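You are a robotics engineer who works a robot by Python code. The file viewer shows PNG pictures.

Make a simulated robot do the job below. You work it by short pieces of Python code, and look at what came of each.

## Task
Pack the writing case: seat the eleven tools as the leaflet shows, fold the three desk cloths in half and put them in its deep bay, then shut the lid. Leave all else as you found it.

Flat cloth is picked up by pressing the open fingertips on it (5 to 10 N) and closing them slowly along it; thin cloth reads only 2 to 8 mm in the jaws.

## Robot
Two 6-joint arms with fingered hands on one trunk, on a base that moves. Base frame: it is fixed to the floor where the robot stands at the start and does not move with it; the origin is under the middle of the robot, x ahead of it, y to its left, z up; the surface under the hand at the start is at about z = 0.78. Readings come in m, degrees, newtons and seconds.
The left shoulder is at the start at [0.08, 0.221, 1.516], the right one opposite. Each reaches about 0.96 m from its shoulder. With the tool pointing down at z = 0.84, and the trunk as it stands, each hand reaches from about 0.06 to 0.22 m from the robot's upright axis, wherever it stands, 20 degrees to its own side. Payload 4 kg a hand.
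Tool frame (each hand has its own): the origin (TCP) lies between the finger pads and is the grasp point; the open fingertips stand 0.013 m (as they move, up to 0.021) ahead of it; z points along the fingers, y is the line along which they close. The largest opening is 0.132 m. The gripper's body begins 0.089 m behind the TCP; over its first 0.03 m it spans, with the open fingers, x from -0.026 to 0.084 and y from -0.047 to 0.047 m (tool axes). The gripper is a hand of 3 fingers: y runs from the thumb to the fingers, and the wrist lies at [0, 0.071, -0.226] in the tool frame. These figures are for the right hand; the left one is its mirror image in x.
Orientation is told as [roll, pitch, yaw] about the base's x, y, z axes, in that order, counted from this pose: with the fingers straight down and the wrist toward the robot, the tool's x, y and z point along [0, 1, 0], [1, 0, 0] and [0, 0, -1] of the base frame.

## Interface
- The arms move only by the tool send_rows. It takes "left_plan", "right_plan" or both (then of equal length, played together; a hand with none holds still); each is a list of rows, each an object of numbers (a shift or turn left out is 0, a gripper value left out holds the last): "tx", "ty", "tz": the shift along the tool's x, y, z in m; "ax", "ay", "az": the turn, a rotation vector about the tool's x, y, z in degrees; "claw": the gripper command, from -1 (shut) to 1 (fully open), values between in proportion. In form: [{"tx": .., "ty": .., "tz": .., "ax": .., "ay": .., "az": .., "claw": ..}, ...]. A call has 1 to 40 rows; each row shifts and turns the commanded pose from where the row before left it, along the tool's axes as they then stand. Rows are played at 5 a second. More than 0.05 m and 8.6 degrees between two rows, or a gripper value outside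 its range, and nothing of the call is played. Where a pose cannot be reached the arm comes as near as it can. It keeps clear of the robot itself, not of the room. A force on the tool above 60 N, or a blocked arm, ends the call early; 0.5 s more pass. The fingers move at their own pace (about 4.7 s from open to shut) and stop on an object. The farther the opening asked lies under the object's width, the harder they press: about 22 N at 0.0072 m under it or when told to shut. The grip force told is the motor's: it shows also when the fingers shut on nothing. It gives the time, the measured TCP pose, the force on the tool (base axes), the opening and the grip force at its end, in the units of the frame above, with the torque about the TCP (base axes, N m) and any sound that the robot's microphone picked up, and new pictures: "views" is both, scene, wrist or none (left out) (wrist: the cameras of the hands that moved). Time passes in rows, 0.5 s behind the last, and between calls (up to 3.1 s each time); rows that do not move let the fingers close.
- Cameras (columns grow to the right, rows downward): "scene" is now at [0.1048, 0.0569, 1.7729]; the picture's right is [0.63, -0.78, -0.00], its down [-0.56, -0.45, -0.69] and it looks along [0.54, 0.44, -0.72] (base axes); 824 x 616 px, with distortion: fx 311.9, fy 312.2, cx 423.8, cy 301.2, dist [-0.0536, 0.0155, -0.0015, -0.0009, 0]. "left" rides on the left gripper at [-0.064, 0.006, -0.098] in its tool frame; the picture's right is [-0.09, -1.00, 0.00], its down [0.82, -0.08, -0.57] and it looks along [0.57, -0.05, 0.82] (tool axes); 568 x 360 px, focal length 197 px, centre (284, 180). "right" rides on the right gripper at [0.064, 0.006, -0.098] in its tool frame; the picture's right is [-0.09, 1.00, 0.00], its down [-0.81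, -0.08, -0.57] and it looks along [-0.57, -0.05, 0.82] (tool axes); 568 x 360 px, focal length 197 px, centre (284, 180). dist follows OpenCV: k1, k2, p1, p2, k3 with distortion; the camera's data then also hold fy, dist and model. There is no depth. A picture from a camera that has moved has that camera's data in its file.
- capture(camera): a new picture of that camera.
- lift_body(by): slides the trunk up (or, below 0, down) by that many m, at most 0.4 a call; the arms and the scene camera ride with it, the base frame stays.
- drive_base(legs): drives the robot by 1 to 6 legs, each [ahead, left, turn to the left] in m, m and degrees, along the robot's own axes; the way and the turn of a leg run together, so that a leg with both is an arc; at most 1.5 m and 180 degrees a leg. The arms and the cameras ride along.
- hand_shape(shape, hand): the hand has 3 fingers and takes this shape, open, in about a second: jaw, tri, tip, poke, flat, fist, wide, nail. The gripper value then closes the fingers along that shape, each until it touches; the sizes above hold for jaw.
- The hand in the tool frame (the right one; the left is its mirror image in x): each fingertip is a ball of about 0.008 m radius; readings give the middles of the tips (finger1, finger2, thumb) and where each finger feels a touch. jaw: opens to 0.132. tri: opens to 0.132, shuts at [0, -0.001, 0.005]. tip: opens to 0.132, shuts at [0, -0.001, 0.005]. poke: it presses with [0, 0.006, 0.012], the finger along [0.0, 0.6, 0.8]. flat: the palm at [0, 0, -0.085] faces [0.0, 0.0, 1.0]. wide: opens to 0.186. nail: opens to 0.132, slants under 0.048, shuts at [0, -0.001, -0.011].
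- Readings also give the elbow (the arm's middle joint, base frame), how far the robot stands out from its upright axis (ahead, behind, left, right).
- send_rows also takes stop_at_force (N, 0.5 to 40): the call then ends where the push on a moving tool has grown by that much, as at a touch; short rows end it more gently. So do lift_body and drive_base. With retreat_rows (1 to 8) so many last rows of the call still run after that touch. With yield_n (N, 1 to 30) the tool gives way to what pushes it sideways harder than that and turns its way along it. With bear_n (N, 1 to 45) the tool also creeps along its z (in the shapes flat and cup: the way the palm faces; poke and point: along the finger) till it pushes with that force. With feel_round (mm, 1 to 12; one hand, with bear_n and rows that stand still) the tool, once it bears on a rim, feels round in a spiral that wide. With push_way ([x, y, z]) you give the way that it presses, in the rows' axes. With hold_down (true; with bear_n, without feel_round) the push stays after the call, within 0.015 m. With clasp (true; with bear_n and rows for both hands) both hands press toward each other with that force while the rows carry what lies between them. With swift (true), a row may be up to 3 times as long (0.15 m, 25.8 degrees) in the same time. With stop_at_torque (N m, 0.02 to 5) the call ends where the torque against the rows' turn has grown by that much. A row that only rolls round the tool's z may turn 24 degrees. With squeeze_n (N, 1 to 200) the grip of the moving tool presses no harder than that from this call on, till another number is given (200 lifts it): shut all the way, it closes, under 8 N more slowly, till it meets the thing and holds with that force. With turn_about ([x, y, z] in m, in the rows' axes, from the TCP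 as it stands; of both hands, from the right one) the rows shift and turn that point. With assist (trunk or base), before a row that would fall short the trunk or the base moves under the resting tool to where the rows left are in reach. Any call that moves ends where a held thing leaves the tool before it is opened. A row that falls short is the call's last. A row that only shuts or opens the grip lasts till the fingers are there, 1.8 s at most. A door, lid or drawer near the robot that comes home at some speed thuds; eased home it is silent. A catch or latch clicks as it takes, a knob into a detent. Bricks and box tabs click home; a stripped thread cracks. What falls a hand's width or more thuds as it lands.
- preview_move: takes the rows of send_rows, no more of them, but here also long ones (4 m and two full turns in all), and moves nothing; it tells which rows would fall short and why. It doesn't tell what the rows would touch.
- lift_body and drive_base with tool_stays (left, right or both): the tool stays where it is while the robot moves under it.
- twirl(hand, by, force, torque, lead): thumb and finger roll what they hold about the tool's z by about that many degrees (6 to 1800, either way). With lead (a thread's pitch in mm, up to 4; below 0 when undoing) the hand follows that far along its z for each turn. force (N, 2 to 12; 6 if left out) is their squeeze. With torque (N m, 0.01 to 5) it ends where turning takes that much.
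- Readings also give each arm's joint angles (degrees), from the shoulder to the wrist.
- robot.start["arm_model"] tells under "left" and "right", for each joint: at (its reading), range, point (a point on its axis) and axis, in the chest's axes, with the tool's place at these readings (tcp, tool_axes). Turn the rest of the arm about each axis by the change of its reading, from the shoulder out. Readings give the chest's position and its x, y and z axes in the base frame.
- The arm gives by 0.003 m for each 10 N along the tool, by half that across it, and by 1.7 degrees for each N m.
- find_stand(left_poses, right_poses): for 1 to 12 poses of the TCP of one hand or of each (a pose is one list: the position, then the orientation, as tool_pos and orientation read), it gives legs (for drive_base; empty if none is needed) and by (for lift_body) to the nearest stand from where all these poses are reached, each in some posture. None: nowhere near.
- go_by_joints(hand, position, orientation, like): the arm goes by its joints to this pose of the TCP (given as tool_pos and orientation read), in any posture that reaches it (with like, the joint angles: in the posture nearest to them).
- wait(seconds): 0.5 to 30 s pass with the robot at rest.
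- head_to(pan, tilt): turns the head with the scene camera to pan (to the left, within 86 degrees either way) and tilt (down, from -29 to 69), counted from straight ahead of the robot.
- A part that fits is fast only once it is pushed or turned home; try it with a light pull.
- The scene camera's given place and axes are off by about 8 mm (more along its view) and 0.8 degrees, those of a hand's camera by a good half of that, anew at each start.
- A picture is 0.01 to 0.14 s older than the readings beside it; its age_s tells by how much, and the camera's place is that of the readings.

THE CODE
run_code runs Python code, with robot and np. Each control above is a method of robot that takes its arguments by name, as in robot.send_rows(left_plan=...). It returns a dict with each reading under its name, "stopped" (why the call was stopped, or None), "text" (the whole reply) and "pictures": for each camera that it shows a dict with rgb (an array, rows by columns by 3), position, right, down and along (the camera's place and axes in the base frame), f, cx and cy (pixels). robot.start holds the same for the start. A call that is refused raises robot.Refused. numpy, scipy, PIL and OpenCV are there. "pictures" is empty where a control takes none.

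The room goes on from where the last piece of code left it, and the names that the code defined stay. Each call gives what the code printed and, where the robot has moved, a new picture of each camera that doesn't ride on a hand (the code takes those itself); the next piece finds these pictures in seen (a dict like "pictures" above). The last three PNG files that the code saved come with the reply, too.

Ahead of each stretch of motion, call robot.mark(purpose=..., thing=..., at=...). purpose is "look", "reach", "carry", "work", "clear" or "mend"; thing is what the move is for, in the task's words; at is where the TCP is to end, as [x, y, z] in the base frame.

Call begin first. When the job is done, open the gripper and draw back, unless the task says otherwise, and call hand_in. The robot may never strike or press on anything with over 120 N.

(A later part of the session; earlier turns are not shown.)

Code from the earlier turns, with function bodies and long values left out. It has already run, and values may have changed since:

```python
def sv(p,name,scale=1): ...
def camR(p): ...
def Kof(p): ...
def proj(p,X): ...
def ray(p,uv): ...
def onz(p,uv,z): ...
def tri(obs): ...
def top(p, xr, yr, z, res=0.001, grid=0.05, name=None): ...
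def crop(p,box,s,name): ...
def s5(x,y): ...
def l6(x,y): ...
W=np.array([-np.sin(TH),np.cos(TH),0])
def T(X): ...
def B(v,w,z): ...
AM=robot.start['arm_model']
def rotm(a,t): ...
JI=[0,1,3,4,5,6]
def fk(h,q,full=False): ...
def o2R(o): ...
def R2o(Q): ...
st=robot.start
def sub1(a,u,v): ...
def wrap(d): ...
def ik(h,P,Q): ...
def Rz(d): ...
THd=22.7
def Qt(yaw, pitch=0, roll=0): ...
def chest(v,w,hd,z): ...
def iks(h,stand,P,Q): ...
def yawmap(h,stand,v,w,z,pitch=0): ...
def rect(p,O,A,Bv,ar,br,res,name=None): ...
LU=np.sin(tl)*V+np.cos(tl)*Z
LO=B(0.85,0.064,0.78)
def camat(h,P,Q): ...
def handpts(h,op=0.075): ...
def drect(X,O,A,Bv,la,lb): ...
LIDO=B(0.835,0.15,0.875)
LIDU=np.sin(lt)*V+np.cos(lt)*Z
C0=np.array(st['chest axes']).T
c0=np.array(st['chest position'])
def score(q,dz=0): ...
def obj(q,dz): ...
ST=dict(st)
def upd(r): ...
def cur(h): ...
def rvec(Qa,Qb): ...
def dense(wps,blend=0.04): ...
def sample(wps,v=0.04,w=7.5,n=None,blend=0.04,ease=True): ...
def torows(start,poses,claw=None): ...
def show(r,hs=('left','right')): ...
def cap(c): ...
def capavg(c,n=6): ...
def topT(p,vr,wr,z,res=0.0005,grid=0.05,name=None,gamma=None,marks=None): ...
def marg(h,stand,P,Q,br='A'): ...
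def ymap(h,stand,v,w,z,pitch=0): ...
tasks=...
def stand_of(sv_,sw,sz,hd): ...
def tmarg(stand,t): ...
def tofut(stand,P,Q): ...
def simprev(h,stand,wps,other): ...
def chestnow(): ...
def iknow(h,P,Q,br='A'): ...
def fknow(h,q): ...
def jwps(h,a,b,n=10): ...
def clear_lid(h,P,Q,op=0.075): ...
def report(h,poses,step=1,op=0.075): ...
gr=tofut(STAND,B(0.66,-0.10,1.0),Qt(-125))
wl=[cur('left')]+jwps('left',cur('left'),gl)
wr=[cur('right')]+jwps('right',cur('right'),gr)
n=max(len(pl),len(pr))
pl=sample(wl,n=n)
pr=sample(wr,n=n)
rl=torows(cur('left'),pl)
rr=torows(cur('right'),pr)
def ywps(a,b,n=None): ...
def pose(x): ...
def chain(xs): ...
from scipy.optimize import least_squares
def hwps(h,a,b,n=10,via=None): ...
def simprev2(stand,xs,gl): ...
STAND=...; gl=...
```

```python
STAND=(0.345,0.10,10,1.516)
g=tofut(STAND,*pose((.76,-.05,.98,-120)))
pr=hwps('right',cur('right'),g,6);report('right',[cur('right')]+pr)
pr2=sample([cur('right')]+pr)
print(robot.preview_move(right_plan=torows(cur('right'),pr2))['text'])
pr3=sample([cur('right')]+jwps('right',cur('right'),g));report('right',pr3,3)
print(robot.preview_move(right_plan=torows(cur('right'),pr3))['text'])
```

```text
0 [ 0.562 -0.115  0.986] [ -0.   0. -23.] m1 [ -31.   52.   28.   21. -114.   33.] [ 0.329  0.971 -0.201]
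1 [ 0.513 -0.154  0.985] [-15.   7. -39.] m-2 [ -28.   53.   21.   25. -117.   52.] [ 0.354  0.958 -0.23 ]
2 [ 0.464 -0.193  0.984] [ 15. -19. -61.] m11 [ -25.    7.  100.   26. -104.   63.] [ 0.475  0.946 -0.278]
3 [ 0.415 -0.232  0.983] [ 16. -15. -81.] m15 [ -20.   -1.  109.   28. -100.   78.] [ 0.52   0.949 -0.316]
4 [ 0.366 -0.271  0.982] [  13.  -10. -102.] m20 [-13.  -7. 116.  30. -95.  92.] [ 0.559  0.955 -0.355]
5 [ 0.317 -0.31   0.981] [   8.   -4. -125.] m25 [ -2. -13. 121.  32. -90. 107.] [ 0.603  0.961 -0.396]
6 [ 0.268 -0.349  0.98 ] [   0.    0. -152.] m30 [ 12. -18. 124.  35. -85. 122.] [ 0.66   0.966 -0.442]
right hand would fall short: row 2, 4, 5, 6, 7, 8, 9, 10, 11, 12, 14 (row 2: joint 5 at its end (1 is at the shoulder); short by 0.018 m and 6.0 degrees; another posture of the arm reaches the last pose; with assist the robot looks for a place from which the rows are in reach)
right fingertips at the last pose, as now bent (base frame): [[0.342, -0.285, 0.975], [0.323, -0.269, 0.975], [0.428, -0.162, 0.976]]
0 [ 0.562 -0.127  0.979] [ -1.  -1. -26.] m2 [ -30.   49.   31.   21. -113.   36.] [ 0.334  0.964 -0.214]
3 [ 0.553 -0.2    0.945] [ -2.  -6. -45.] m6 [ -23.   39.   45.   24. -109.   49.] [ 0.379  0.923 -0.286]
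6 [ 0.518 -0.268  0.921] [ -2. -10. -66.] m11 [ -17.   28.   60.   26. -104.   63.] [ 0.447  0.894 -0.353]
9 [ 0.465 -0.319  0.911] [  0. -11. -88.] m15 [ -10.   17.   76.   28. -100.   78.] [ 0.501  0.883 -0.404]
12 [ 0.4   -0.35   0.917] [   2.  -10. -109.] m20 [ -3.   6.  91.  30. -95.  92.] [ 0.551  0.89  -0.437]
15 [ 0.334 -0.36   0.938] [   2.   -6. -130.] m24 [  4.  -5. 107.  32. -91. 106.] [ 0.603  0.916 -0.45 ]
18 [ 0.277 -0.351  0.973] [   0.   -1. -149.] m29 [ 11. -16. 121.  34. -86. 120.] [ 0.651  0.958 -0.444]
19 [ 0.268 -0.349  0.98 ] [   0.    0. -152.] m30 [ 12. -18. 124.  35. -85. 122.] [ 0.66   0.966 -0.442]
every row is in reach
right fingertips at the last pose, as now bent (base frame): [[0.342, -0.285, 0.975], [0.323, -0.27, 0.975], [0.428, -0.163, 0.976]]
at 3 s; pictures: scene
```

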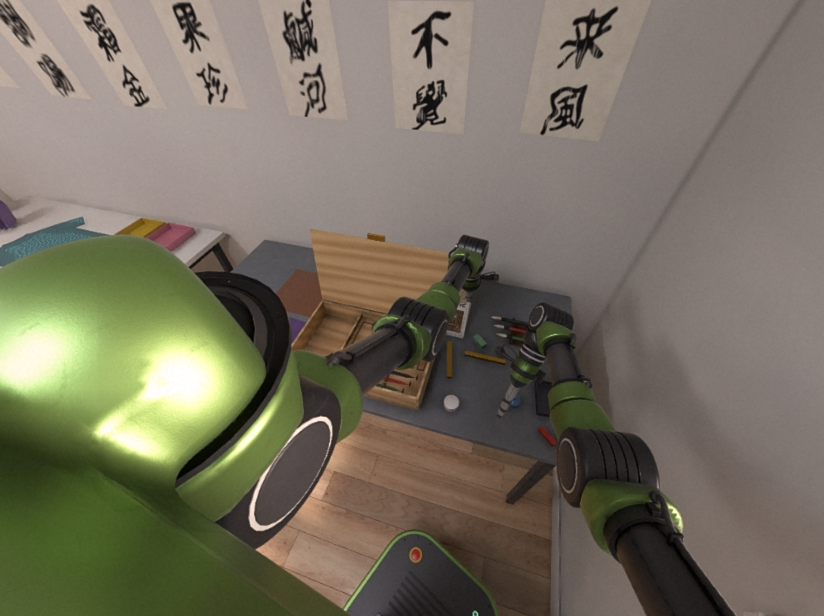

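```python
import copy
AM=copy.deepcopy(robot.start['arm_model'])
for h in AM:
    AM[h]['tcp']=list(C0.T@(np.array(st[h+'_tool_pos'])-c0));AM[h]['tool_axes']=(C0.T@o2R(st[h+'_orientation'])).T.tolist()
    print(fknow(h,ST[h+'_joint angles'])[0]-cur(h)[0])
def simprev2(stand,xs,gl):
    g=tofut(stand,*pose(xs[0]))
    pr=jwps('right',cur('right'),g,8)+[tofut(stand,*p) for p in chain(xs)]
    pl=jwps('left',cur('left'),gl,8);pl+=[gl]*(len(pr)-len(pl))
    t=robot.preview_move(left_plan=torows(cur('left'),pl),right_plan=torows(cur('right'),pr))['text']
    return len(pr),[l for l in t.split('\n') if 'fingertips' not in l]
for STAND in [(0.345,0.10,10,1.516),(0.32,0.10,10,1.516),(0.36,0.12,0,1.516)]:
    gl=tofut(STAND,B(0.6,0.62,1.0),Qt(-100));print(STAND)
    for xs in ([(.76,-.05,.98,-120),(.675,-.245,.85,-110),(.675,-.245,.795,-86),(.637,-.147,.795,-110),(.637,-.147,.9,-110),(.575,.056,.795,-70)],
           [(.76,-.05,.98,-120),(.553,-.255,.86,-220),(.553,-.255,.79,-220)],
           [(.76,-.05,.98,-120),(.975,-.17,.81,-180),(.9,-.17,.9,-170),(.65,.2,.93,-60),(.56,.335,.855,0),(.73,.425,.85,-90)]):
        print('  ',simprev2(STAND,xs,gl))
```

```text
[-0.00076884  0.00126593  0.00099046]
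[0.00051373 0.00022656 0.00065045]
(0.345, 0.1, 10, 1.516)
   (14, ["right hand would fall short: row 11, 12, 13, 14 (row 11: the arm would meet the robot's body; short by 0.018 m and 4.0 degrees; another posture of the arm reaches the last pose; with assist the robot looks for a place from which the rows are in reach)"])
   (13, ["right hand would fall short: row 9, 10, 11, 12, 13 (row 9: the arm would meet the robot's body; short by 0.044 m and 14.0 degrees; another posture of the arm reaches the last pose; with assist the robot looks for a place from which the rows are in reach)"])
   (20, ['every row is in reach'])
(0.32, 0.1, 10, 1.516)
   (14, ["right hand would fall short: row 12, 13, 14 (row 12: the arm would meet the robot's body; short by 0.093 m and 0.0 degrees; another posture of the arm reaches the last pose; with assist the robot looks for a place from which the rows are in reach)"])
   (13, ["right hand would fall short: row 9, 10, 11, 12, 13 (row 9: the arm would meet the robot's body; short by 0.024 m and 8.0 degrees; another posture of the arm reaches the last pose; with assist the robot looks for a place from which the rows are in reach)"])
   (20, ['every row is in reach'])
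(0.36, 0.12, 0, 1.516)
   (14, ["right hand would fall short: row 12, 13, 14 (row 12: the arm would meet the robot's body; short by 0.092 m and 0.0 degrees; another posture of the arm reaches the last pose; with assist the robot looks for a place from which the rows are in reach)"])
   (13, ["right hand would fall short: row 10, 11, 12, 13 (row 10: the arm would meet the robot's body; short by 0.065 m and 21.0 degrees; the last pose is in reach with the trunk moved by 0.05 m; with assist the robot looks for a place from which the rows are in reach)"])
   (20, ['every row is in reach'])
at 3 s; pictures: scene
```

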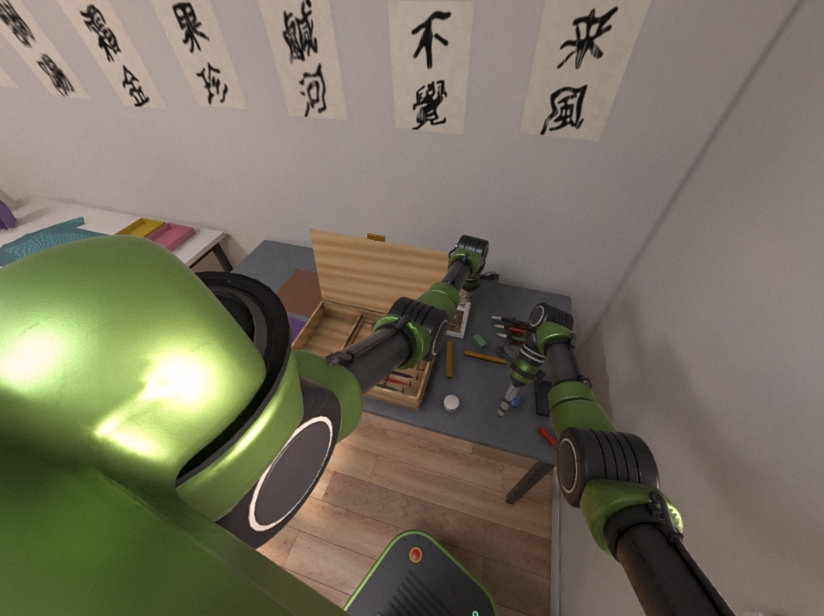

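```python
import re
def probe(q1,q4,q2s):
    qa=np.array(ST['right_joint angles']);qb=np.array([q1,q2s[0],0,q4,30,-80,90.])
    pr=[fknow('right',qa+(qb-qa)*t)[:2] for t in np.arange(1,9)/8]
    for q2 in q2s[1:]:
        qb[1]=q2;pr.append(fknow('right',qb)[:2])
    gl=fknow('left',[50,30,0,60,0,-80,0])[:2]
    pl=jwps('left',cur('left'),gl,3);pl+=[gl]*(len(pr)-len(pl))
    t=robot.preview_move(left_plan=torows(cur('left'),pl),right_plan=torows(cur('right'),pr))['text']
    for l in t.split('\n'):
        if l.startswith('right hand would'):
            k=int(re.search(r'\(row (\d+)',l).group(1));return (q2s[k-8] if k>=8 else 'early%d'%k),re.search(r'\(row \d+: ([^;]*)',l).group(1)
    return None
for q1 in (-85,-70,-50,-25,0,15,30,45,60,75,90):
    print(q1,probe(q1,100,list(range(20,-46,-3))))
```

```text
-85 ('early6', 'the arm would meet the other arm')
-70 ('early7', 'the arm would meet the other arm')
-50 None
-25 None
0 None
15 (-25, "the arm would meet the robot's body")
30 (-25, "the arm would meet the robot's body")
45 (-25, "the arm would meet the robot's body")
60 (-37, "the arm would meet the robot's body")
75 None
90 None
at 3 s; pictures: scene
```

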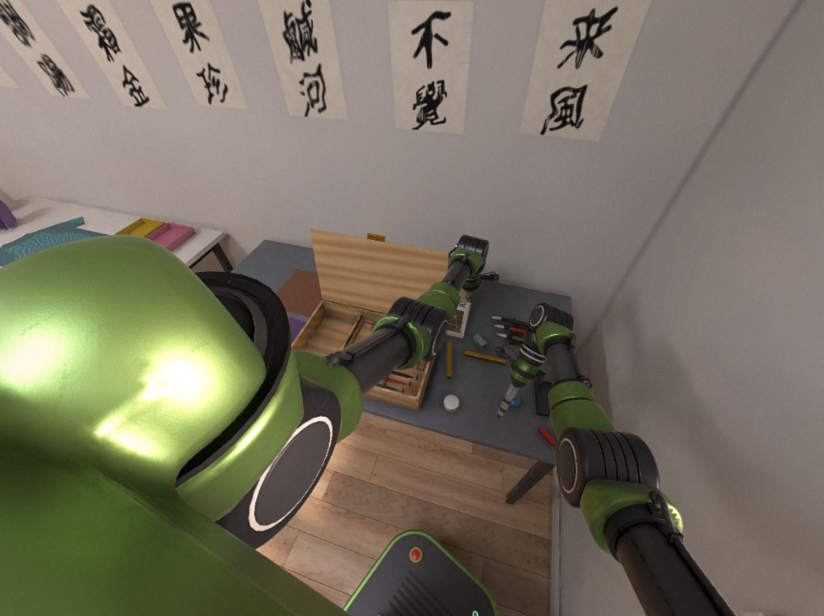

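```python
def qmarg(h,q):
    rg=np.array(AM[h]['range'])
    m=min(min(q[i]-rg[i,0],rg[i,1]-q[i]) for i in (0,1,4,5,6))
    m=min(m,(q[3]-18)*0.7,rg[3,1]-q[3])
    if 0<q[0]<72: m=min(m,q[1]+22)
    return m
def marg(h,stand,P,Q,br='A'):
    r=[x for x in iks(h,stand,P,Q) if (x[1][5]<0)==(br=='A')]
    if not r: return -99,None
    return qmarg(h,r[0][1]),r[0][1]
def iknow(h,P,Q,br='A'):
    c,C=chestnow();r=[x for x in ik(h,C.T@(P-c),C.T@Q) if (x[1][5]<0)==(br=='A')]
    if not r: return -99,None
    return qmarg(h,r[0][1]),r[0][1]
def tm(h,stand,t): return min(marg(h,stand,B(p[0],p[1],p[2]+dz),Qt(y))[0] for p,y in t for dz in (0,0.03))
opts=dict(bar2=[('right',tasks['bar2'])],
 bar1=[('right',tasks['bar1']),('left',[((.78,-.03,.792),-180),((.73,.215,.845),-90)]),('left',[((.78,-.03,.792),0),((.73,.215,.845),90)])],
 white=[('right',[((.575,.056,.795),y),((.78,.27,.85),-60)]) for y in (-60,-90)],
 blue=[('right',[((.637,-.147,.795),y),((.78,.34,.85),-60)]) for y in (-90,-120)],
 stone=[('right',tasks['stone'])],green=[('right',tasks['green'])],red=[('right',tasks['red']),('right',tasks['red2'])],
 black=[('right',tasks['black'])],brK=[('right',tasks['brK'])],brG=[('right',tasks['brG'])])
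ZS=(1.43,1.46,1.49,1.516,1.55)
res=[]
for sv_ in np.arange(0.30,0.47,0.04):
  for sw in np.arange(-0.14,0.03,0.04):
   for hd in (0,):
    M={k:[max(tm(h,stand_of(sv_,sw,sz,hd),t) for h,t in o) for sz in ZS] for k,o in opts.items()}
    res.append((sv_,sw,hd,M))
g1=('bar2','bar1','white','blue','stone','green','red')
for nm,key in (('all',lambda r:-min(max(v) for v in r[3].values())),('g1',lambda r:-max(min(r[3][k][i] for k in g1) for i in range(len(ZS))))):
  for r in sorted(res,key=key)[:3]:
    print(nm,np.round(r[:3],2),np.round(stand_of(r[0],r[1],0,r[2]),3))
    for k,v in r[3].items(): print('   ',k,np.round(v).astype(int))
```

```text
all [ 0.46 -0.06  0.  ] [0.378 0.16  0.    0.   ]
    bar2 [24 28 32 35 40]
    bar1 [ 5  5 -4  0  5]
    white [20 24 28 31 32]
    blue [-3 -1  0  1  3]
    stone [-11  -7  -2   2   7]
    green [-5  0  4  8 14]
    red [25 30 32 32 32]
    black [  2   7  13   2 -99]
    brK [-4  0  4  7 12]
    brG [-1  3  7 11 15]
all [ 0.42 -0.02  0.  ] [0.338 0.2   0.    0.   ]
    bar2 [19 23 27 30 35]
    bar1 [-12  -8  -3  -4   3]
    white [16 20 24 27 30]
    blue [ 3  3  4  7 11]
    stone [-11  -6  -2   3   8]
    green [-5 -1  4  9  9]
    red [-5 -4 -3 -2  2]
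    black [  8 -99 -99 -99 -99]
    brK [ -9  -5  -1   3 -99]
    brG [-6 -2  2  6 10]
all [ 0.42 -0.06  0.  ] [0.338 0.16  0.    0.   ]
    bar2 [23 27 31 34 35]
    bar1 [-10  -6  -2   2   3]
    white [19 23 27 31 26]
    blue [-1  3  5  6  8]
    stone [-9 -5  0  4  9]
    green [-3  1  6 11 10]
    red [-10 -10  -8  -5   1]
    black [  7  12 -99 -99 -99]
    brK [-6 -2  2  6  5]
    brG [-3  1  5  8 13]
g1 [ 0.46 -0.06  0.  ] [0.378 0.16  0.    0.   ]
    bar2 [24 28 32 35 40]
    bar1 [ 5  5 -4  0  5]
    white [20 24 28 31 32]
    blue [-3 -1  0  1  3]
    stone [-11  -7  -2   2   7]
    green [-5  0  4  8 14]
    red [25 30 32 32 32]
    black [  2   7  13   2 -99]
    brK [-4  0  4  7 12]
    brG [-1  3  7 11 15]
g1 [ 0.42 -0.02  0.  ] [0.338 0.2   0.    0.   ]
    bar2 [19 23 27 30 35]
    bar1 [-12  -8  -3  -4   3]
    white [16 20 24 27 30]
    blue [ 3  3  4  7 11]
    stone [-11  -6  -2   3   8]
    green [-5 -1  4  9  9]
    red [-5 -4 -3 -2  2]
    black [  8 -99 -99 -99 -99]
    brK [ -9  -5  -1   3 -99]
    brG [-6 -2  2  6 10]
g1 [ 0.42 -0.06  0.  ] [0.338 0.16  0.    0.   ]
    bar2 [23 27 31 34 35]
    bar1 [-10  -6  -2   2   3]
    white [19 23 27 31 26]
    blue [-1  3  5  6  8]
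    stone [-9 -5  0  4  9]
    green [-3  1  6 11 10]
    red [-10 -10  -8  -5   1]
    black [  7  12 -99 -99 -99]
    brK [-6 -2  2  6  5]
    brG [-3  1  5  8 13]
at 3 s; pictures: none, as the robot has not moved
```

```python
opts['blue']=[('right',[((.637,-.147,.795),y),((.78,.34,.85),-60)]) for y in (-80,-100,-120)]
opts['stone']=[('right',tasks['stone']),('right',[((.675,-.245,.795),94),((.73,.425,.85),90)])]
opts['bar1']+= [('right',[((.78,-.03,.792),-180),((.73,.215,.845),-90)])]
def ev(x,keys):
    s=stand_of(*x[:2],x[2],x[3]);return {k:max(tm(h,s,t) for h,t in opts[k]) for k in keys}
def search(keys,n=250,seed=0):
    rg_=np.random.default_rng(seed);lo=np.array([0.25,-0.2,1.40,-25]);hi=np.array([0.52,0.15,1.575,35])
    xs=lo+(hi-lo)*rg_.random((n,4));sc=[min(ev(x,keys).values()) for x in xs];out=[]
    for i in np.argsort(sc)[::-1][:3]:
        x,s=xs[i],sc[i]
        for it in range(120):
            y=np.clip(x+rg_.normal(0,1,4)*[.015,.015,.012,4],lo,hi);t=min(ev(y,keys).values())
            if t>s:x,s=y,t
        print(x.round(3),np.round(stand_of(*x),3),{k:round(v) for k,v in ev(x,opts).items()})
import time;t0=time.time()
search(('bar2','bar1','white','blue','stone','green','red'));print(time.time()-t0)
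search(tuple(opts),n=200)
```

```text
[ 0.446 -0.065  1.575 13.812] [ 0.314  0.129 13.812  1.575] {'bar2': 33, 'bar1': 7, 'white': 24, 'blue': 7, 'stone': 9, 'green': 8, 'red': 24, 'black': -99, 'brK': 5, 'brG': 18}
[  0.466   0.061   1.575 -25.   ] [  0.485   0.295 -25.      1.575] {'bar2': 29, 'bar1': 27, 'white': 16, 'blue': 14, 'stone': 11, 'green': 11, 'red': 11, 'black': -99, 'brK': -99, 'brG': 13}
[ 0.444 -0.033  1.575  5.562] [0.342 0.179 5.562 1.575] {'bar2': 34, 'bar1': 7, 'white': 28, 'blue': 10, 'stone': 11, 'green': 7, 'red': 29, 'black': -99, 'brK': -99, 'brG': 16}
18.180505514144897
[ 0.428 -0.094  1.504 27.086] [ 0.255  0.065 27.086  1.504] {'bar2': 19, 'bar1': 10, 'white': 32, 'blue': 3, 'stone': 3, 'green': 10, 'red': 21, 'black': 5, 'brK': 5, 'brG': 7}
[ 0.436 -0.089  1.512 18.833] [ 0.288  0.093 18.833  1.512] {'bar2': 37, 'bar1': 9, 'white': 32, 'blue': 3, 'stone': 4, 'green': 11, 'red': 26, 'black': 3, 'brK': 7, 'brG': 8}
[ 0.425 -0.099  1.499 27.825] [ 0.25   0.058 27.825  1.499] {'bar2': 20, 'bar1': 10, 'white': 32, 'blue': 3, 'stone': 3, 'green': 10, 'red': 17, 'black': 8, 'brK': 4, 'brG': 6}
at 3 s; pictures: none, as the robot has not moved
```

```python
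STAND=(0.292,0.093,19,1.516)
print([ (h,t[0][1],round(tm(h,STAND,t))) for h,t in opts['bar1']])
gl=tofut(STAND,B(0.55,0.62,1.0),Qt(-100))
s0=(.72,.08,.97,-100)
for xs in ([s0,(.675,-.245,.85,-110),(.675,-.245,.795,-86),(.637,-.147,.795,-80),(.637,-.147,.85,-85),(.575,.056,.795,-70)],
       [s0,(.72,-.2,.87,-130),(.6,-.3,.86,-190),(.553,-.255,.85,-220),(.553,-.255,.79,-220)],
       [s0,(.975,-.17,.81,-180),(.9,-.17,.9,-170),(.65,.2,.93,-60),(.56,.335,.855,0),(.73,.425,.85,-90)],
       [s0,(.875,-.3,.79,-86)]):
    print('  ',simprev2(STAND,xs,gl))
    print([ (round(m),None if q is None else q[:2].round(0).tolist()) for m,q in [marg('right',STAND,*p) for p in chain(xs)]])
for p in [(.62,.33,1.0,-120),(.7,.2,.98,-140),(.78,-.03,.9,-180),(.78,-.03,.792,-180),(.75,.1,.92,-130),(.73,.215,.89,-90),(.73,.215,.845,-90)]:
    m,q=marg('left',STAND,*pose(p));print(p,round(m),q if q is None else q.round(0))
```

```text
[('right', 0, -4), ('left', -180, -99), ('left', 0, -99), ('right', -180, 8)]
   (13, ["right hand would fall short: row 13 (row 13: the arm would meet the robot's body; short by 0.188 m and 13.0 degrees; another posture of the arm reaches the last pose; with assist the robot looks for a place from which the rows are in reach)"])
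[(11, [65.0, -11.0]), (9, [62.0, -6.0]), (4, [50.0, -18.0]), (1, [51.0, -21.0]), (39, [-9.0, -27.0])]
   (13, ['every row is in reach'])
[(8, [54.0, -14.0]), (1, [69.0, -21.0]), (23, [84.0, -24.0]), (24, [83.0, -36.0]), (24, [83.0, -32.0])]
   (21, ['every row is in reach'])
[(13, [13.0, -9.0]), (24, [23.0, 2.0]), (9, [29.0, 19.0]), (20, [32.0, 3.0]), (16, [24.0, -6.0]), (11, [11.0, -11.0]), (33, [-6.0, -12.0]), (26, [-25.0, -7.0]), (20, [-37.0, 1.0]), (16, [-47.0, 14.0]), (32, [-42.0, 17.0]), (28, [-39.0, 21.0]), (20, [-38.0, 28.0])]
   (9, ['right hand would fall short: row 9 (row 9: the arm is stretched; short by 0.003 m and 0.0 degrees; the last pose is in reach with the trunk moved by -0.1 m; with assist the robot looks for a place from which the rows are in reach)'])
[(2, [52.0, 36.0])]
(0.62, 0.33, 1.0, -120) 20 [ -30.  -12.    0.  123.  -37.  -95. -118.]
(0.7, 0.2, 0.98, -140) 26 [ -45.    2.    0.  105.  -36.  -89. -119.]
(0.78, -0.03, 0.9, -180) 26 [ -60.   28.    0.   55.  -30.  -56. -128.]
(0.78, -0.03, 0.792, -180) -99 None
(0.75, 0.1, 0.92, -130) 26 [-54.  18.   0.  75. -39. -89. -96.]
(0.73, 0.215, 0.89, -90) 11 [ -42.   14.    0.   75.  -37. -104.  -72.]
(0.73, 0.215, 0.845, -90) 18 [-42.  15.   0.  66. -36. -97. -67.]
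at 3 s; pictures: scene
```

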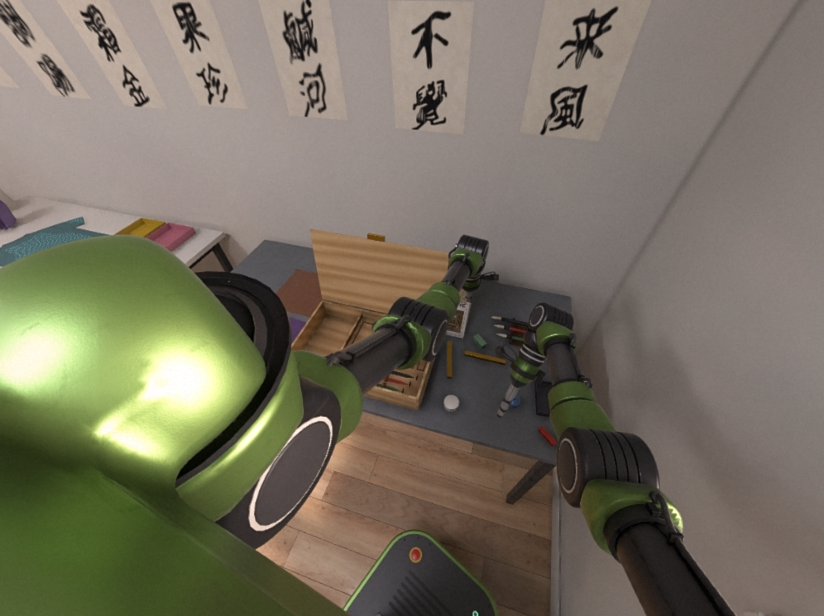

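```python
opts['bar1']=[('right',tasks['bar1'])]
for x in [(0.44,-0.07,1.575,12),(0.425,-0.06,1.57,12),(0.43,-0.05,1.575,10),(0.44,-0.07,1.55,12),(0.44,-0.07,1.49,12),(0.43,-0.07,1.53,12),(0.43,-0.07,1.48,12)]:
    print(x,np.round(stand_of(*x),3),{k:round(v) for k,v in ev(x,opts).items()})
```

```text
(0.44, -0.07, 1.575, 12) [ 0.314  0.128 12.     1.575] {'bar2': 32, 'bar1': 7, 'white': 22, 'blue': 7, 'stone': 4, 'green': 5, 'red': 28, 'black': -99, 'brK': 1, 'brG': 17}
(0.425, -0.06, 1.57, 12) [ 0.299  0.138 12.     1.57 ] {'bar2': 32, 'bar1': 7, 'white': 22, 'blue': 8, 'stone': 7, 'green': -99, 'red': 32, 'black': -99, 'brK': -99, 'brG': 16}
(0.43, -0.05, 1.575, 10) [ 0.311  0.153 10.     1.575] {'bar2': 32, 'bar1': 8, 'white': 23, 'blue': 10, 'stone': 10, 'green': -99, 'red': 31, 'black': -99, 'brK': -99, 'brG': 17}
(0.44, -0.07, 1.55, 12) [ 0.314  0.128 12.     1.55 ] {'bar2': 37, 'bar1': 2, 'white': 28, 'blue': 6, 'stone': 9, 'green': 16, 'red': 28, 'black': -99, 'brK': 13, 'brG': 14}
(0.44, -0.07, 1.49, 12) [ 0.314  0.128 12.     1.49 ] {'bar2': 32, 'bar1': -9, 'white': 28, 'blue': 3, 'stone': -1, 'green': 6, 'red': 28, 'black': 11, 'brK': 4, 'brG': 6}
(0.43, -0.07, 1.53, 12) [ 0.304  0.128 12.     1.53 ] {'bar2': 37, 'bar1': -1, 'white': 30, 'blue': 6, 'stone': 6, 'green': 13, 'red': 30, 'black': -99, 'brK': 9, 'brG': 11}
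(0.43, -0.07, 1.48, 12) [ 0.304  0.128 12.     1.48 ] {'bar2': 31, 'bar1': -11, 'white': 27, 'blue': 2, 'stone': -2, 'green': 5, 'red': 26, 'black': 11, 'brK': 2, 'brG': 5}
at 3 s; pictures: none, as the robot has not moved
```

```python
STAND=(0.316,0.135,12,1.565)
gl=tofut(STAND,*pose((0.58,0.68,1.03,195)));gr=tofut(STAND,*pose((0.75,0.07,1.0,-100)))
print(iknow('left',*gl),iknow('right',*gr))
via=(B(0.72,0.03,1.03),Qt(25,-30))
wl=[cur('left')]+jwps('left',cur('left'),via,4)+jwps('left',via,gl);wr=[cur('right')]+jwps('right',cur('right'),gr)
pl=sample(wl,blend=0.08);pr=sample(wr);n=max(len(pl),len(pr));pl=sample(wl,n=n,blend=0.08);pr=sample(wr,n=n)
report('left',pl,2);report('right',pr,3)
rl=torows(cur('left'),pl);rr=torows(cur('right'),pr)
print(robot.preview_move(left_plan=rl,right_plan=rr)['text'])
```

```text
(np.float64(16.166798664373175), array([ 49.35819915,  -5.83320134,   0.        , 114.25699666,  27.95638262, -79.70205167, 135.94462917])) (np.float64(29.41179905160945), array([ -1.2321822 , -11.53914886,   0.        , 114.17681264,  36.22907041, -85.58820095, 115.63261842]))
0 [0.904 0.069 1.031] [ -6. -46.  12.] m18 [ 13.  46.  44.   2. -83.  18.] [ 0.049  0.965 -0.023]
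2 [0.836 0.049 1.024] [-12. -38.  22.] m20 [ 12.  36.  63.   9. -95.  27.] [ 0.056  0.965 -0.038]
4 [0.759 0.035 1.026] [-14. -30.  27.] m8 [  10.   26.   80.   15. -107.   36.] [ 0.087  0.975 -0.047]
6 [0.716 0.068 1.023] [-14. -26.  39.] m6 [  13.   20.   89.   19. -109.   47.] [ 0.1    0.977 -0.014]
8 [0.706 0.117 1.015] [-15. -25.  54.] m9 [  17.   17.   92.   20. -106.   58.] [0.106 0.969 0.036]
10 [0.688 0.162 1.006] [-16. -23.  69.] m13 [  21.   14.   95.   21. -102.   68.] [0.134 0.964 0.076]
12 [0.666 0.201 0.999] [-16. -20.  84.] m16 [ 25.  11.  98.  22. -99.  78.] [0.168 0.959 0.107]
14 [0.64  0.233 0.992] [-15. -17.  98.] m20 [ 30.   8. 101.  23. -95.  89.] [0.183 0.956 0.138]
16 [0.613 0.258 0.986] [-14. -13. 112.] m23 [ 34.   5. 104.  24. -92.  99.] [0.2   0.955 0.167]
18 [0.586 0.277 0.982] [-11.  -9. 125.] m24 [ 38.   2. 107.  25. -89. 109.] [0.212 0.956 0.195]
20 [0.56 0.29 0.98] [ -8.  -6. 139.] m21 [ 42.  -1. 110.  26. -85. 119.] [0.225 0.958 0.222]
22 [0.537 0.297 0.98 ] [ -3.  -2. 152.] m18 [ 47.  -4. 112.  27. -82. 130.] [0.239 0.963 0.246]
24 [0.524 0.3   0.981] [  0.   0. 161.] m16 [ 49.  -6. 114.  28. -80. 136.] [0.248 0.967 0.259]
0 [ 0.562 -0.122  0.981] [ -0.  -1. -25.] m-1 [ -30.   48.   35.   22. -116.   36.] [ 0.332  0.966 -0.209]
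3 [ 0.555 -0.164  0.955] [ -2.  -4. -38.] m3 [ -27.   40.   45.   24. -112.   46.] [ 0.355  0.936 -0.251]
6 [ 0.538 -0.205  0.934] [ -2.  -7. -52.] m7 [ -23.   33.   55.   26. -108.   56.] [ 0.392  0.91  -0.293]
9 [ 0.51  -0.241  0.92 ] [ -1.  -9. -66.] m11 [ -19.   25.   65.   27. -104.   67.] [ 0.437  0.894 -0.33 ]
12 [ 0.475 -0.269  0.912] [  0. -10. -81.] m15 [ -16.   17.   75.   29. -100.   77.] [ 0.471  0.886 -0.36 ]
15 [ 0.435 -0.289  0.912] [  1.  -9. -96.] m19 [-12.  10.  86.  31. -96.  87.] [ 0.499  0.887 -0.384]
18 [ 0.393 -0.3    0.919] [   2.   -7. -110.] m23 [ -8.   2.  96.  33. -92.  98.] [ 0.529  0.897 -0.4  ]
21 [ 0.35  -0.302  0.934] [   1.   -3. -124.] m26 [ -4.  -6. 106.  35. -89. 108.] [ 0.56   0.916 -0.408]
24 [ 0.319 -0.299  0.951] [   0.    0. -134.] m29 [ -1. -12. 114.  36. -86. 116.] [ 0.584  0.937 -0.41 ]
every row is in reach
left fingertips at the last pose, as now bent (base frame): [[0.292, 0.487, 0.975], [0.294, 0.463, 0.975], [0.442, 0.484, 0.976]]
right fingertips at the last pose, as now bent (base frame): [[0.392, -0.227, 0.946], [0.37, -0.218, 0.946], [0.436, -0.084, 0.947]]
at 3 s; pictures: scene
```

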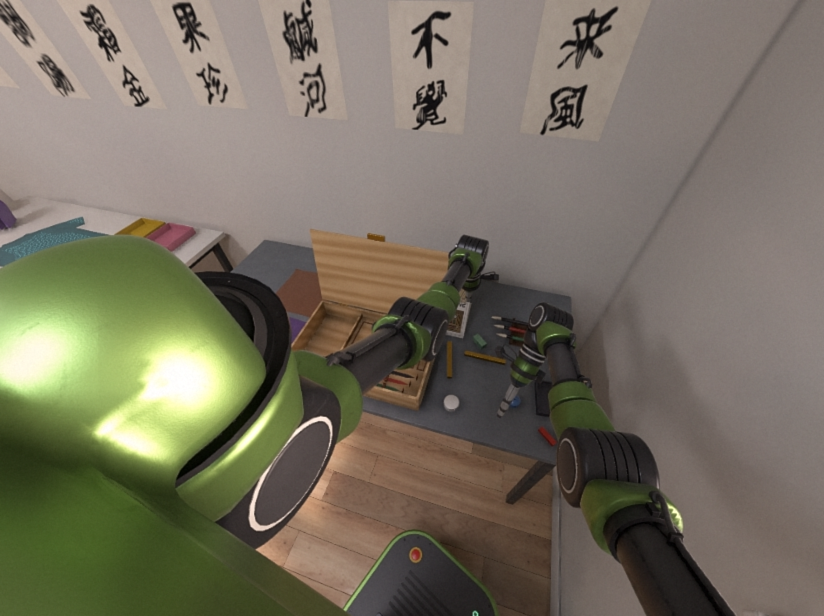

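```python
robot.mark(purpose='reach',thing='first paperweight (arms drawn in for the drive to the table)',at=[float(x) for x in gr[0]])
r=upd(robot.send_rows(left_plan=rl,right_plan=rr));show(r)
L2=capavg('left',4);R2=capavg('right',4);S2=capavg('scene',6)
sv(L2,'l.png',2);sv(R2,'r.png',2);crop(S2,(230,210,600,470),4,'s.png')
```

```text
t=9.7 stopped=None
  left [0.5236 0.3012 0.9797] ori(tab) [  0.    0.  160.5] F [0.1 1.1 0.3] w 0.1319 g 0.0 q [49.9, -6.5, 0.0, 114.0, 28.5, -79.0, 135.1]
  right [ 0.3172 -0.2997  0.9506] ori(tab) [   0.     0.  -134.4] F [ 0.1 -0.   0. ] w 0.1319 g 0.0 q [-0.1, -12.2, 0.0, 114.4, 36.8, -85.8, 114.5]
   > left joints allow a turn about the tool's z of: [60.0, -30.0]
   > right joints allow a turn about the tool's z of: [50.0, -40.0]
at 10 s; pictures: scene, l.png, r.png, s.png
```

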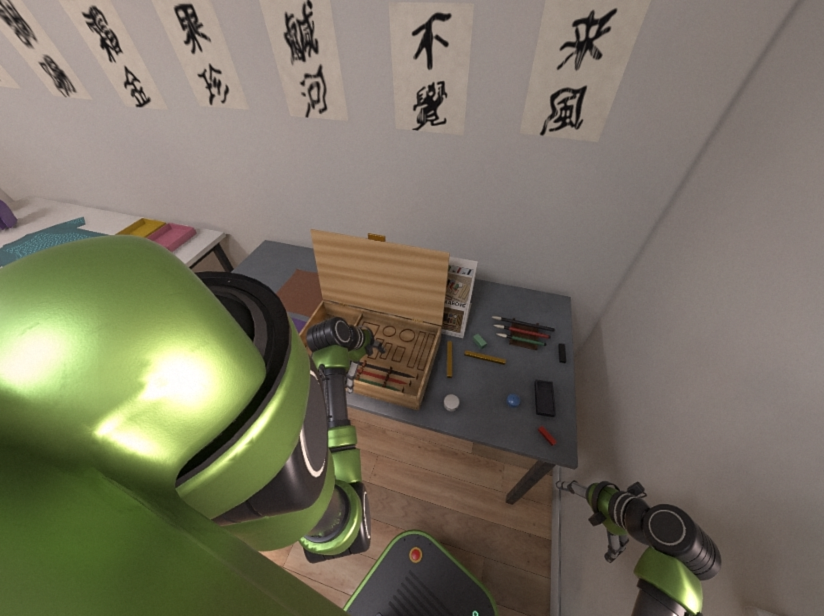

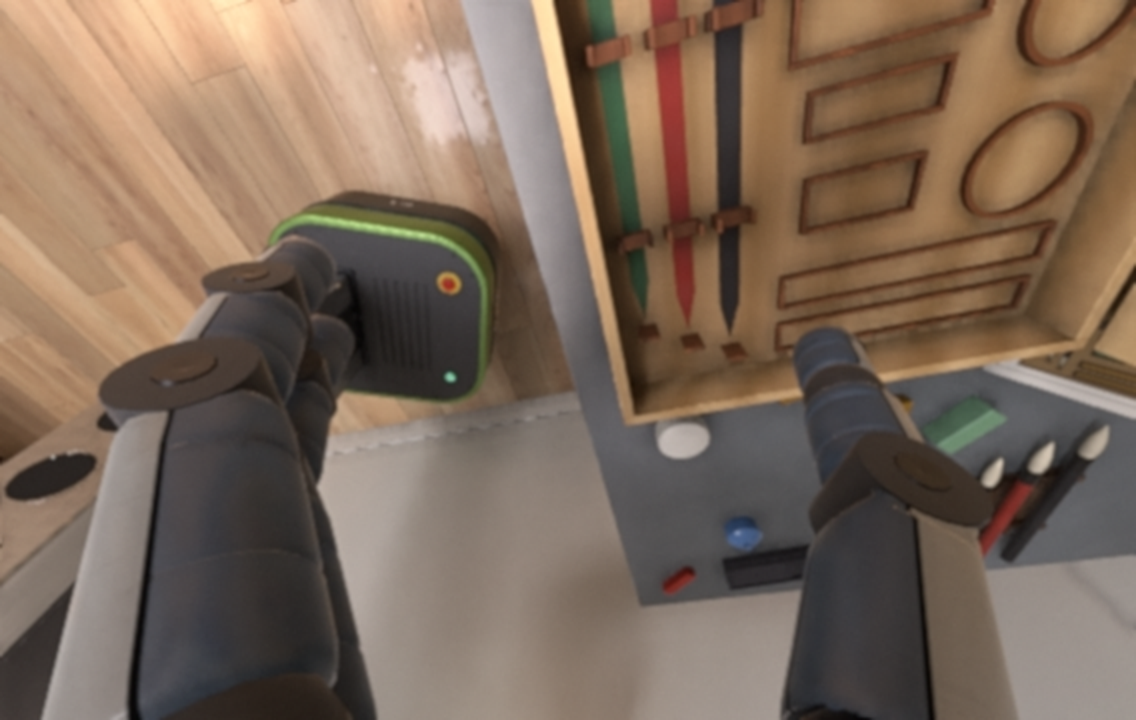

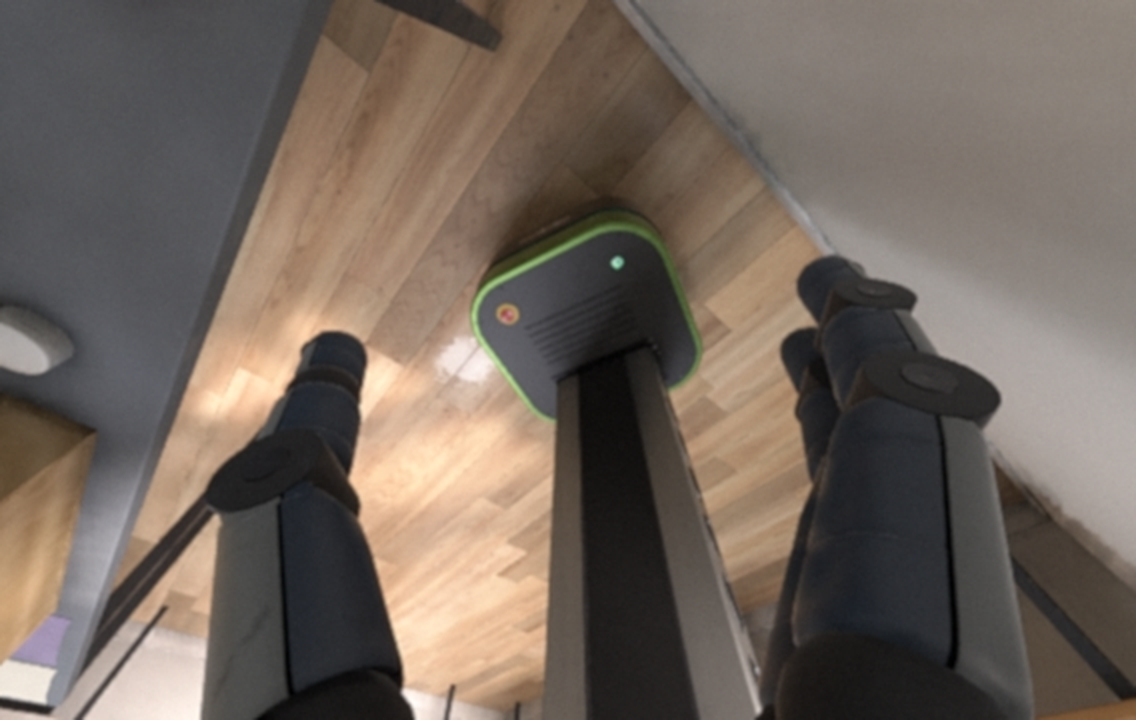

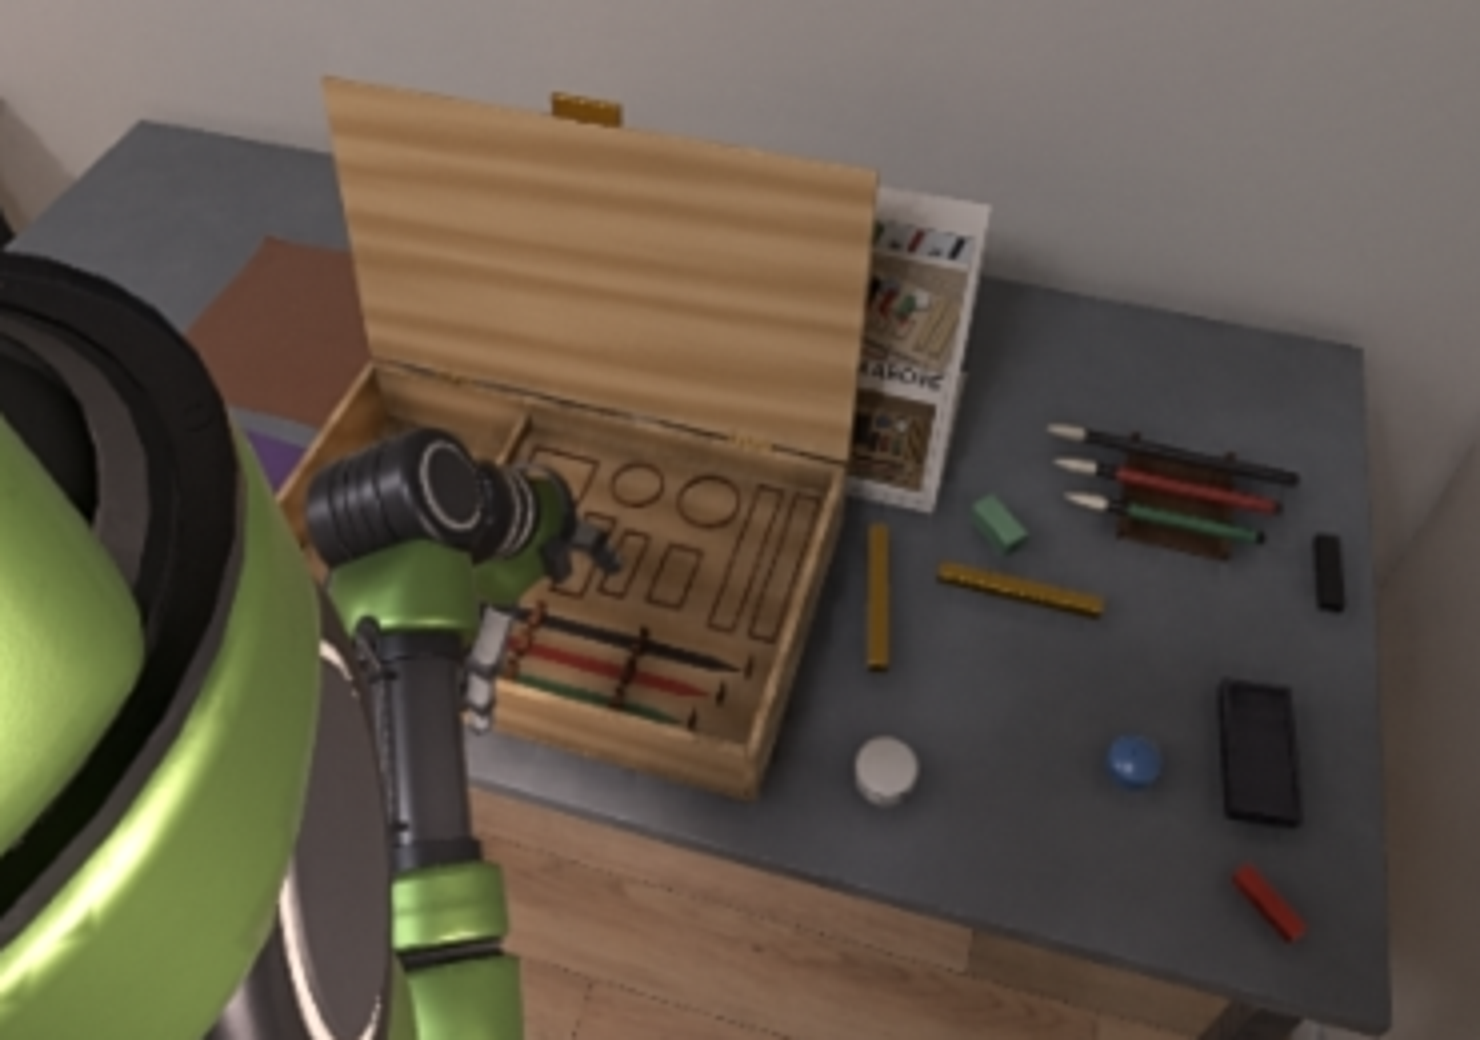

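```python
def leg_to(stand):
    x,y,hd=ST['robot x, y, heading'];d=Rz(-hd)@(B(stand[0],stand[1],0)-np.array([x,y,0]));th=np.radians(THd+stand[2]-hd)
    if abs(th)<1e-3: return [float(d[0]),float(d[1]),0.]
    Vm=np.array([[np.sin(th),-(1-np.cos(th))],[1-np.cos(th),np.sin(th)]])/th
    a=np.linalg.solve(Vm,d[:2]);return [float(a[0]),float(a[1]),float(np.degrees(th))]
def standnow():
    x,y,hd=ST['robot x, y, heading'];return (*T(np.array([x,y,0]))[:2],hd-THd,ST['chest position'][2])
leg=leg_to(STAND);print(leg)
robot.mark(purpose='reach',thing='first paperweight',at=[float(x) for x in B(0.75,0.07,1.0)])
r=upd(robot.lift_body(by=float(STAND[3]-ST['chest position'][2])));show(r)
r=upd(robot.drive_base(legs=[leg]));show(r);print(standnow())
robot.mark(purpose='look',thing='case and tools',at=[float(x) for x in cur('right')[0]])
r=upd(robot.head_to(pan=-5,tilt=64));print(r['head pan, tilt'])
L3=capavg('left',4);R3=capavg('right',4);S3=capavg('scene',6)
sv(L3,'l.png',2);sv(R3,'r.png',2);sv(S3,'s.png',2)
```

```text
[0.3090726947865993, 0.16588164919422876, 34.400000000000006]
t=10.9 stopped=None
  left [0.5233 0.3007 1.0285] ori(tab) [  0.    0.  160.5] F [0.5 0.5 0.8] w 0.1319 g 0.0 q [49.8, -6.6, 0.0, 114.0, 28.5, -78.8, 135.0]
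  right [ 0.3165 -0.2998  0.9996] ori(tab) [   0.     0.  -134.4] F [-0.4 -0.8 -0.1] w 0.1319 g 0.0 q [0.0, -12.2, 0.0, 114.3, 36.8, -85.8, 114.4]
t=13.3 stopped=None
  left [0.5741 0.6756 1.0307] ori(tab) [  -0.1    0.2 -165.1] F [-0.5  0.1  0.3] w 0.1319 g 0.0 q [49.9, -6.7, 0.0, 114.3, 28.6, -79.0, 135.0]
  right [0.7429 0.0636 1.0009] ori(tab) [   0.1    0.2 -100. ] F [-0.2 -0.4 -0.4] w 0.1319 g 0.1 q [0.0, -12.4, 0.0, 114.7, 36.8, -85.9, 114.4]
(np.float64(0.317), np.float64(0.1343), 11.500000000000004, 1.5652)
[-4.9, 64.0]
at 15 s; pictures: scene, l.png, r.png, s.png
```

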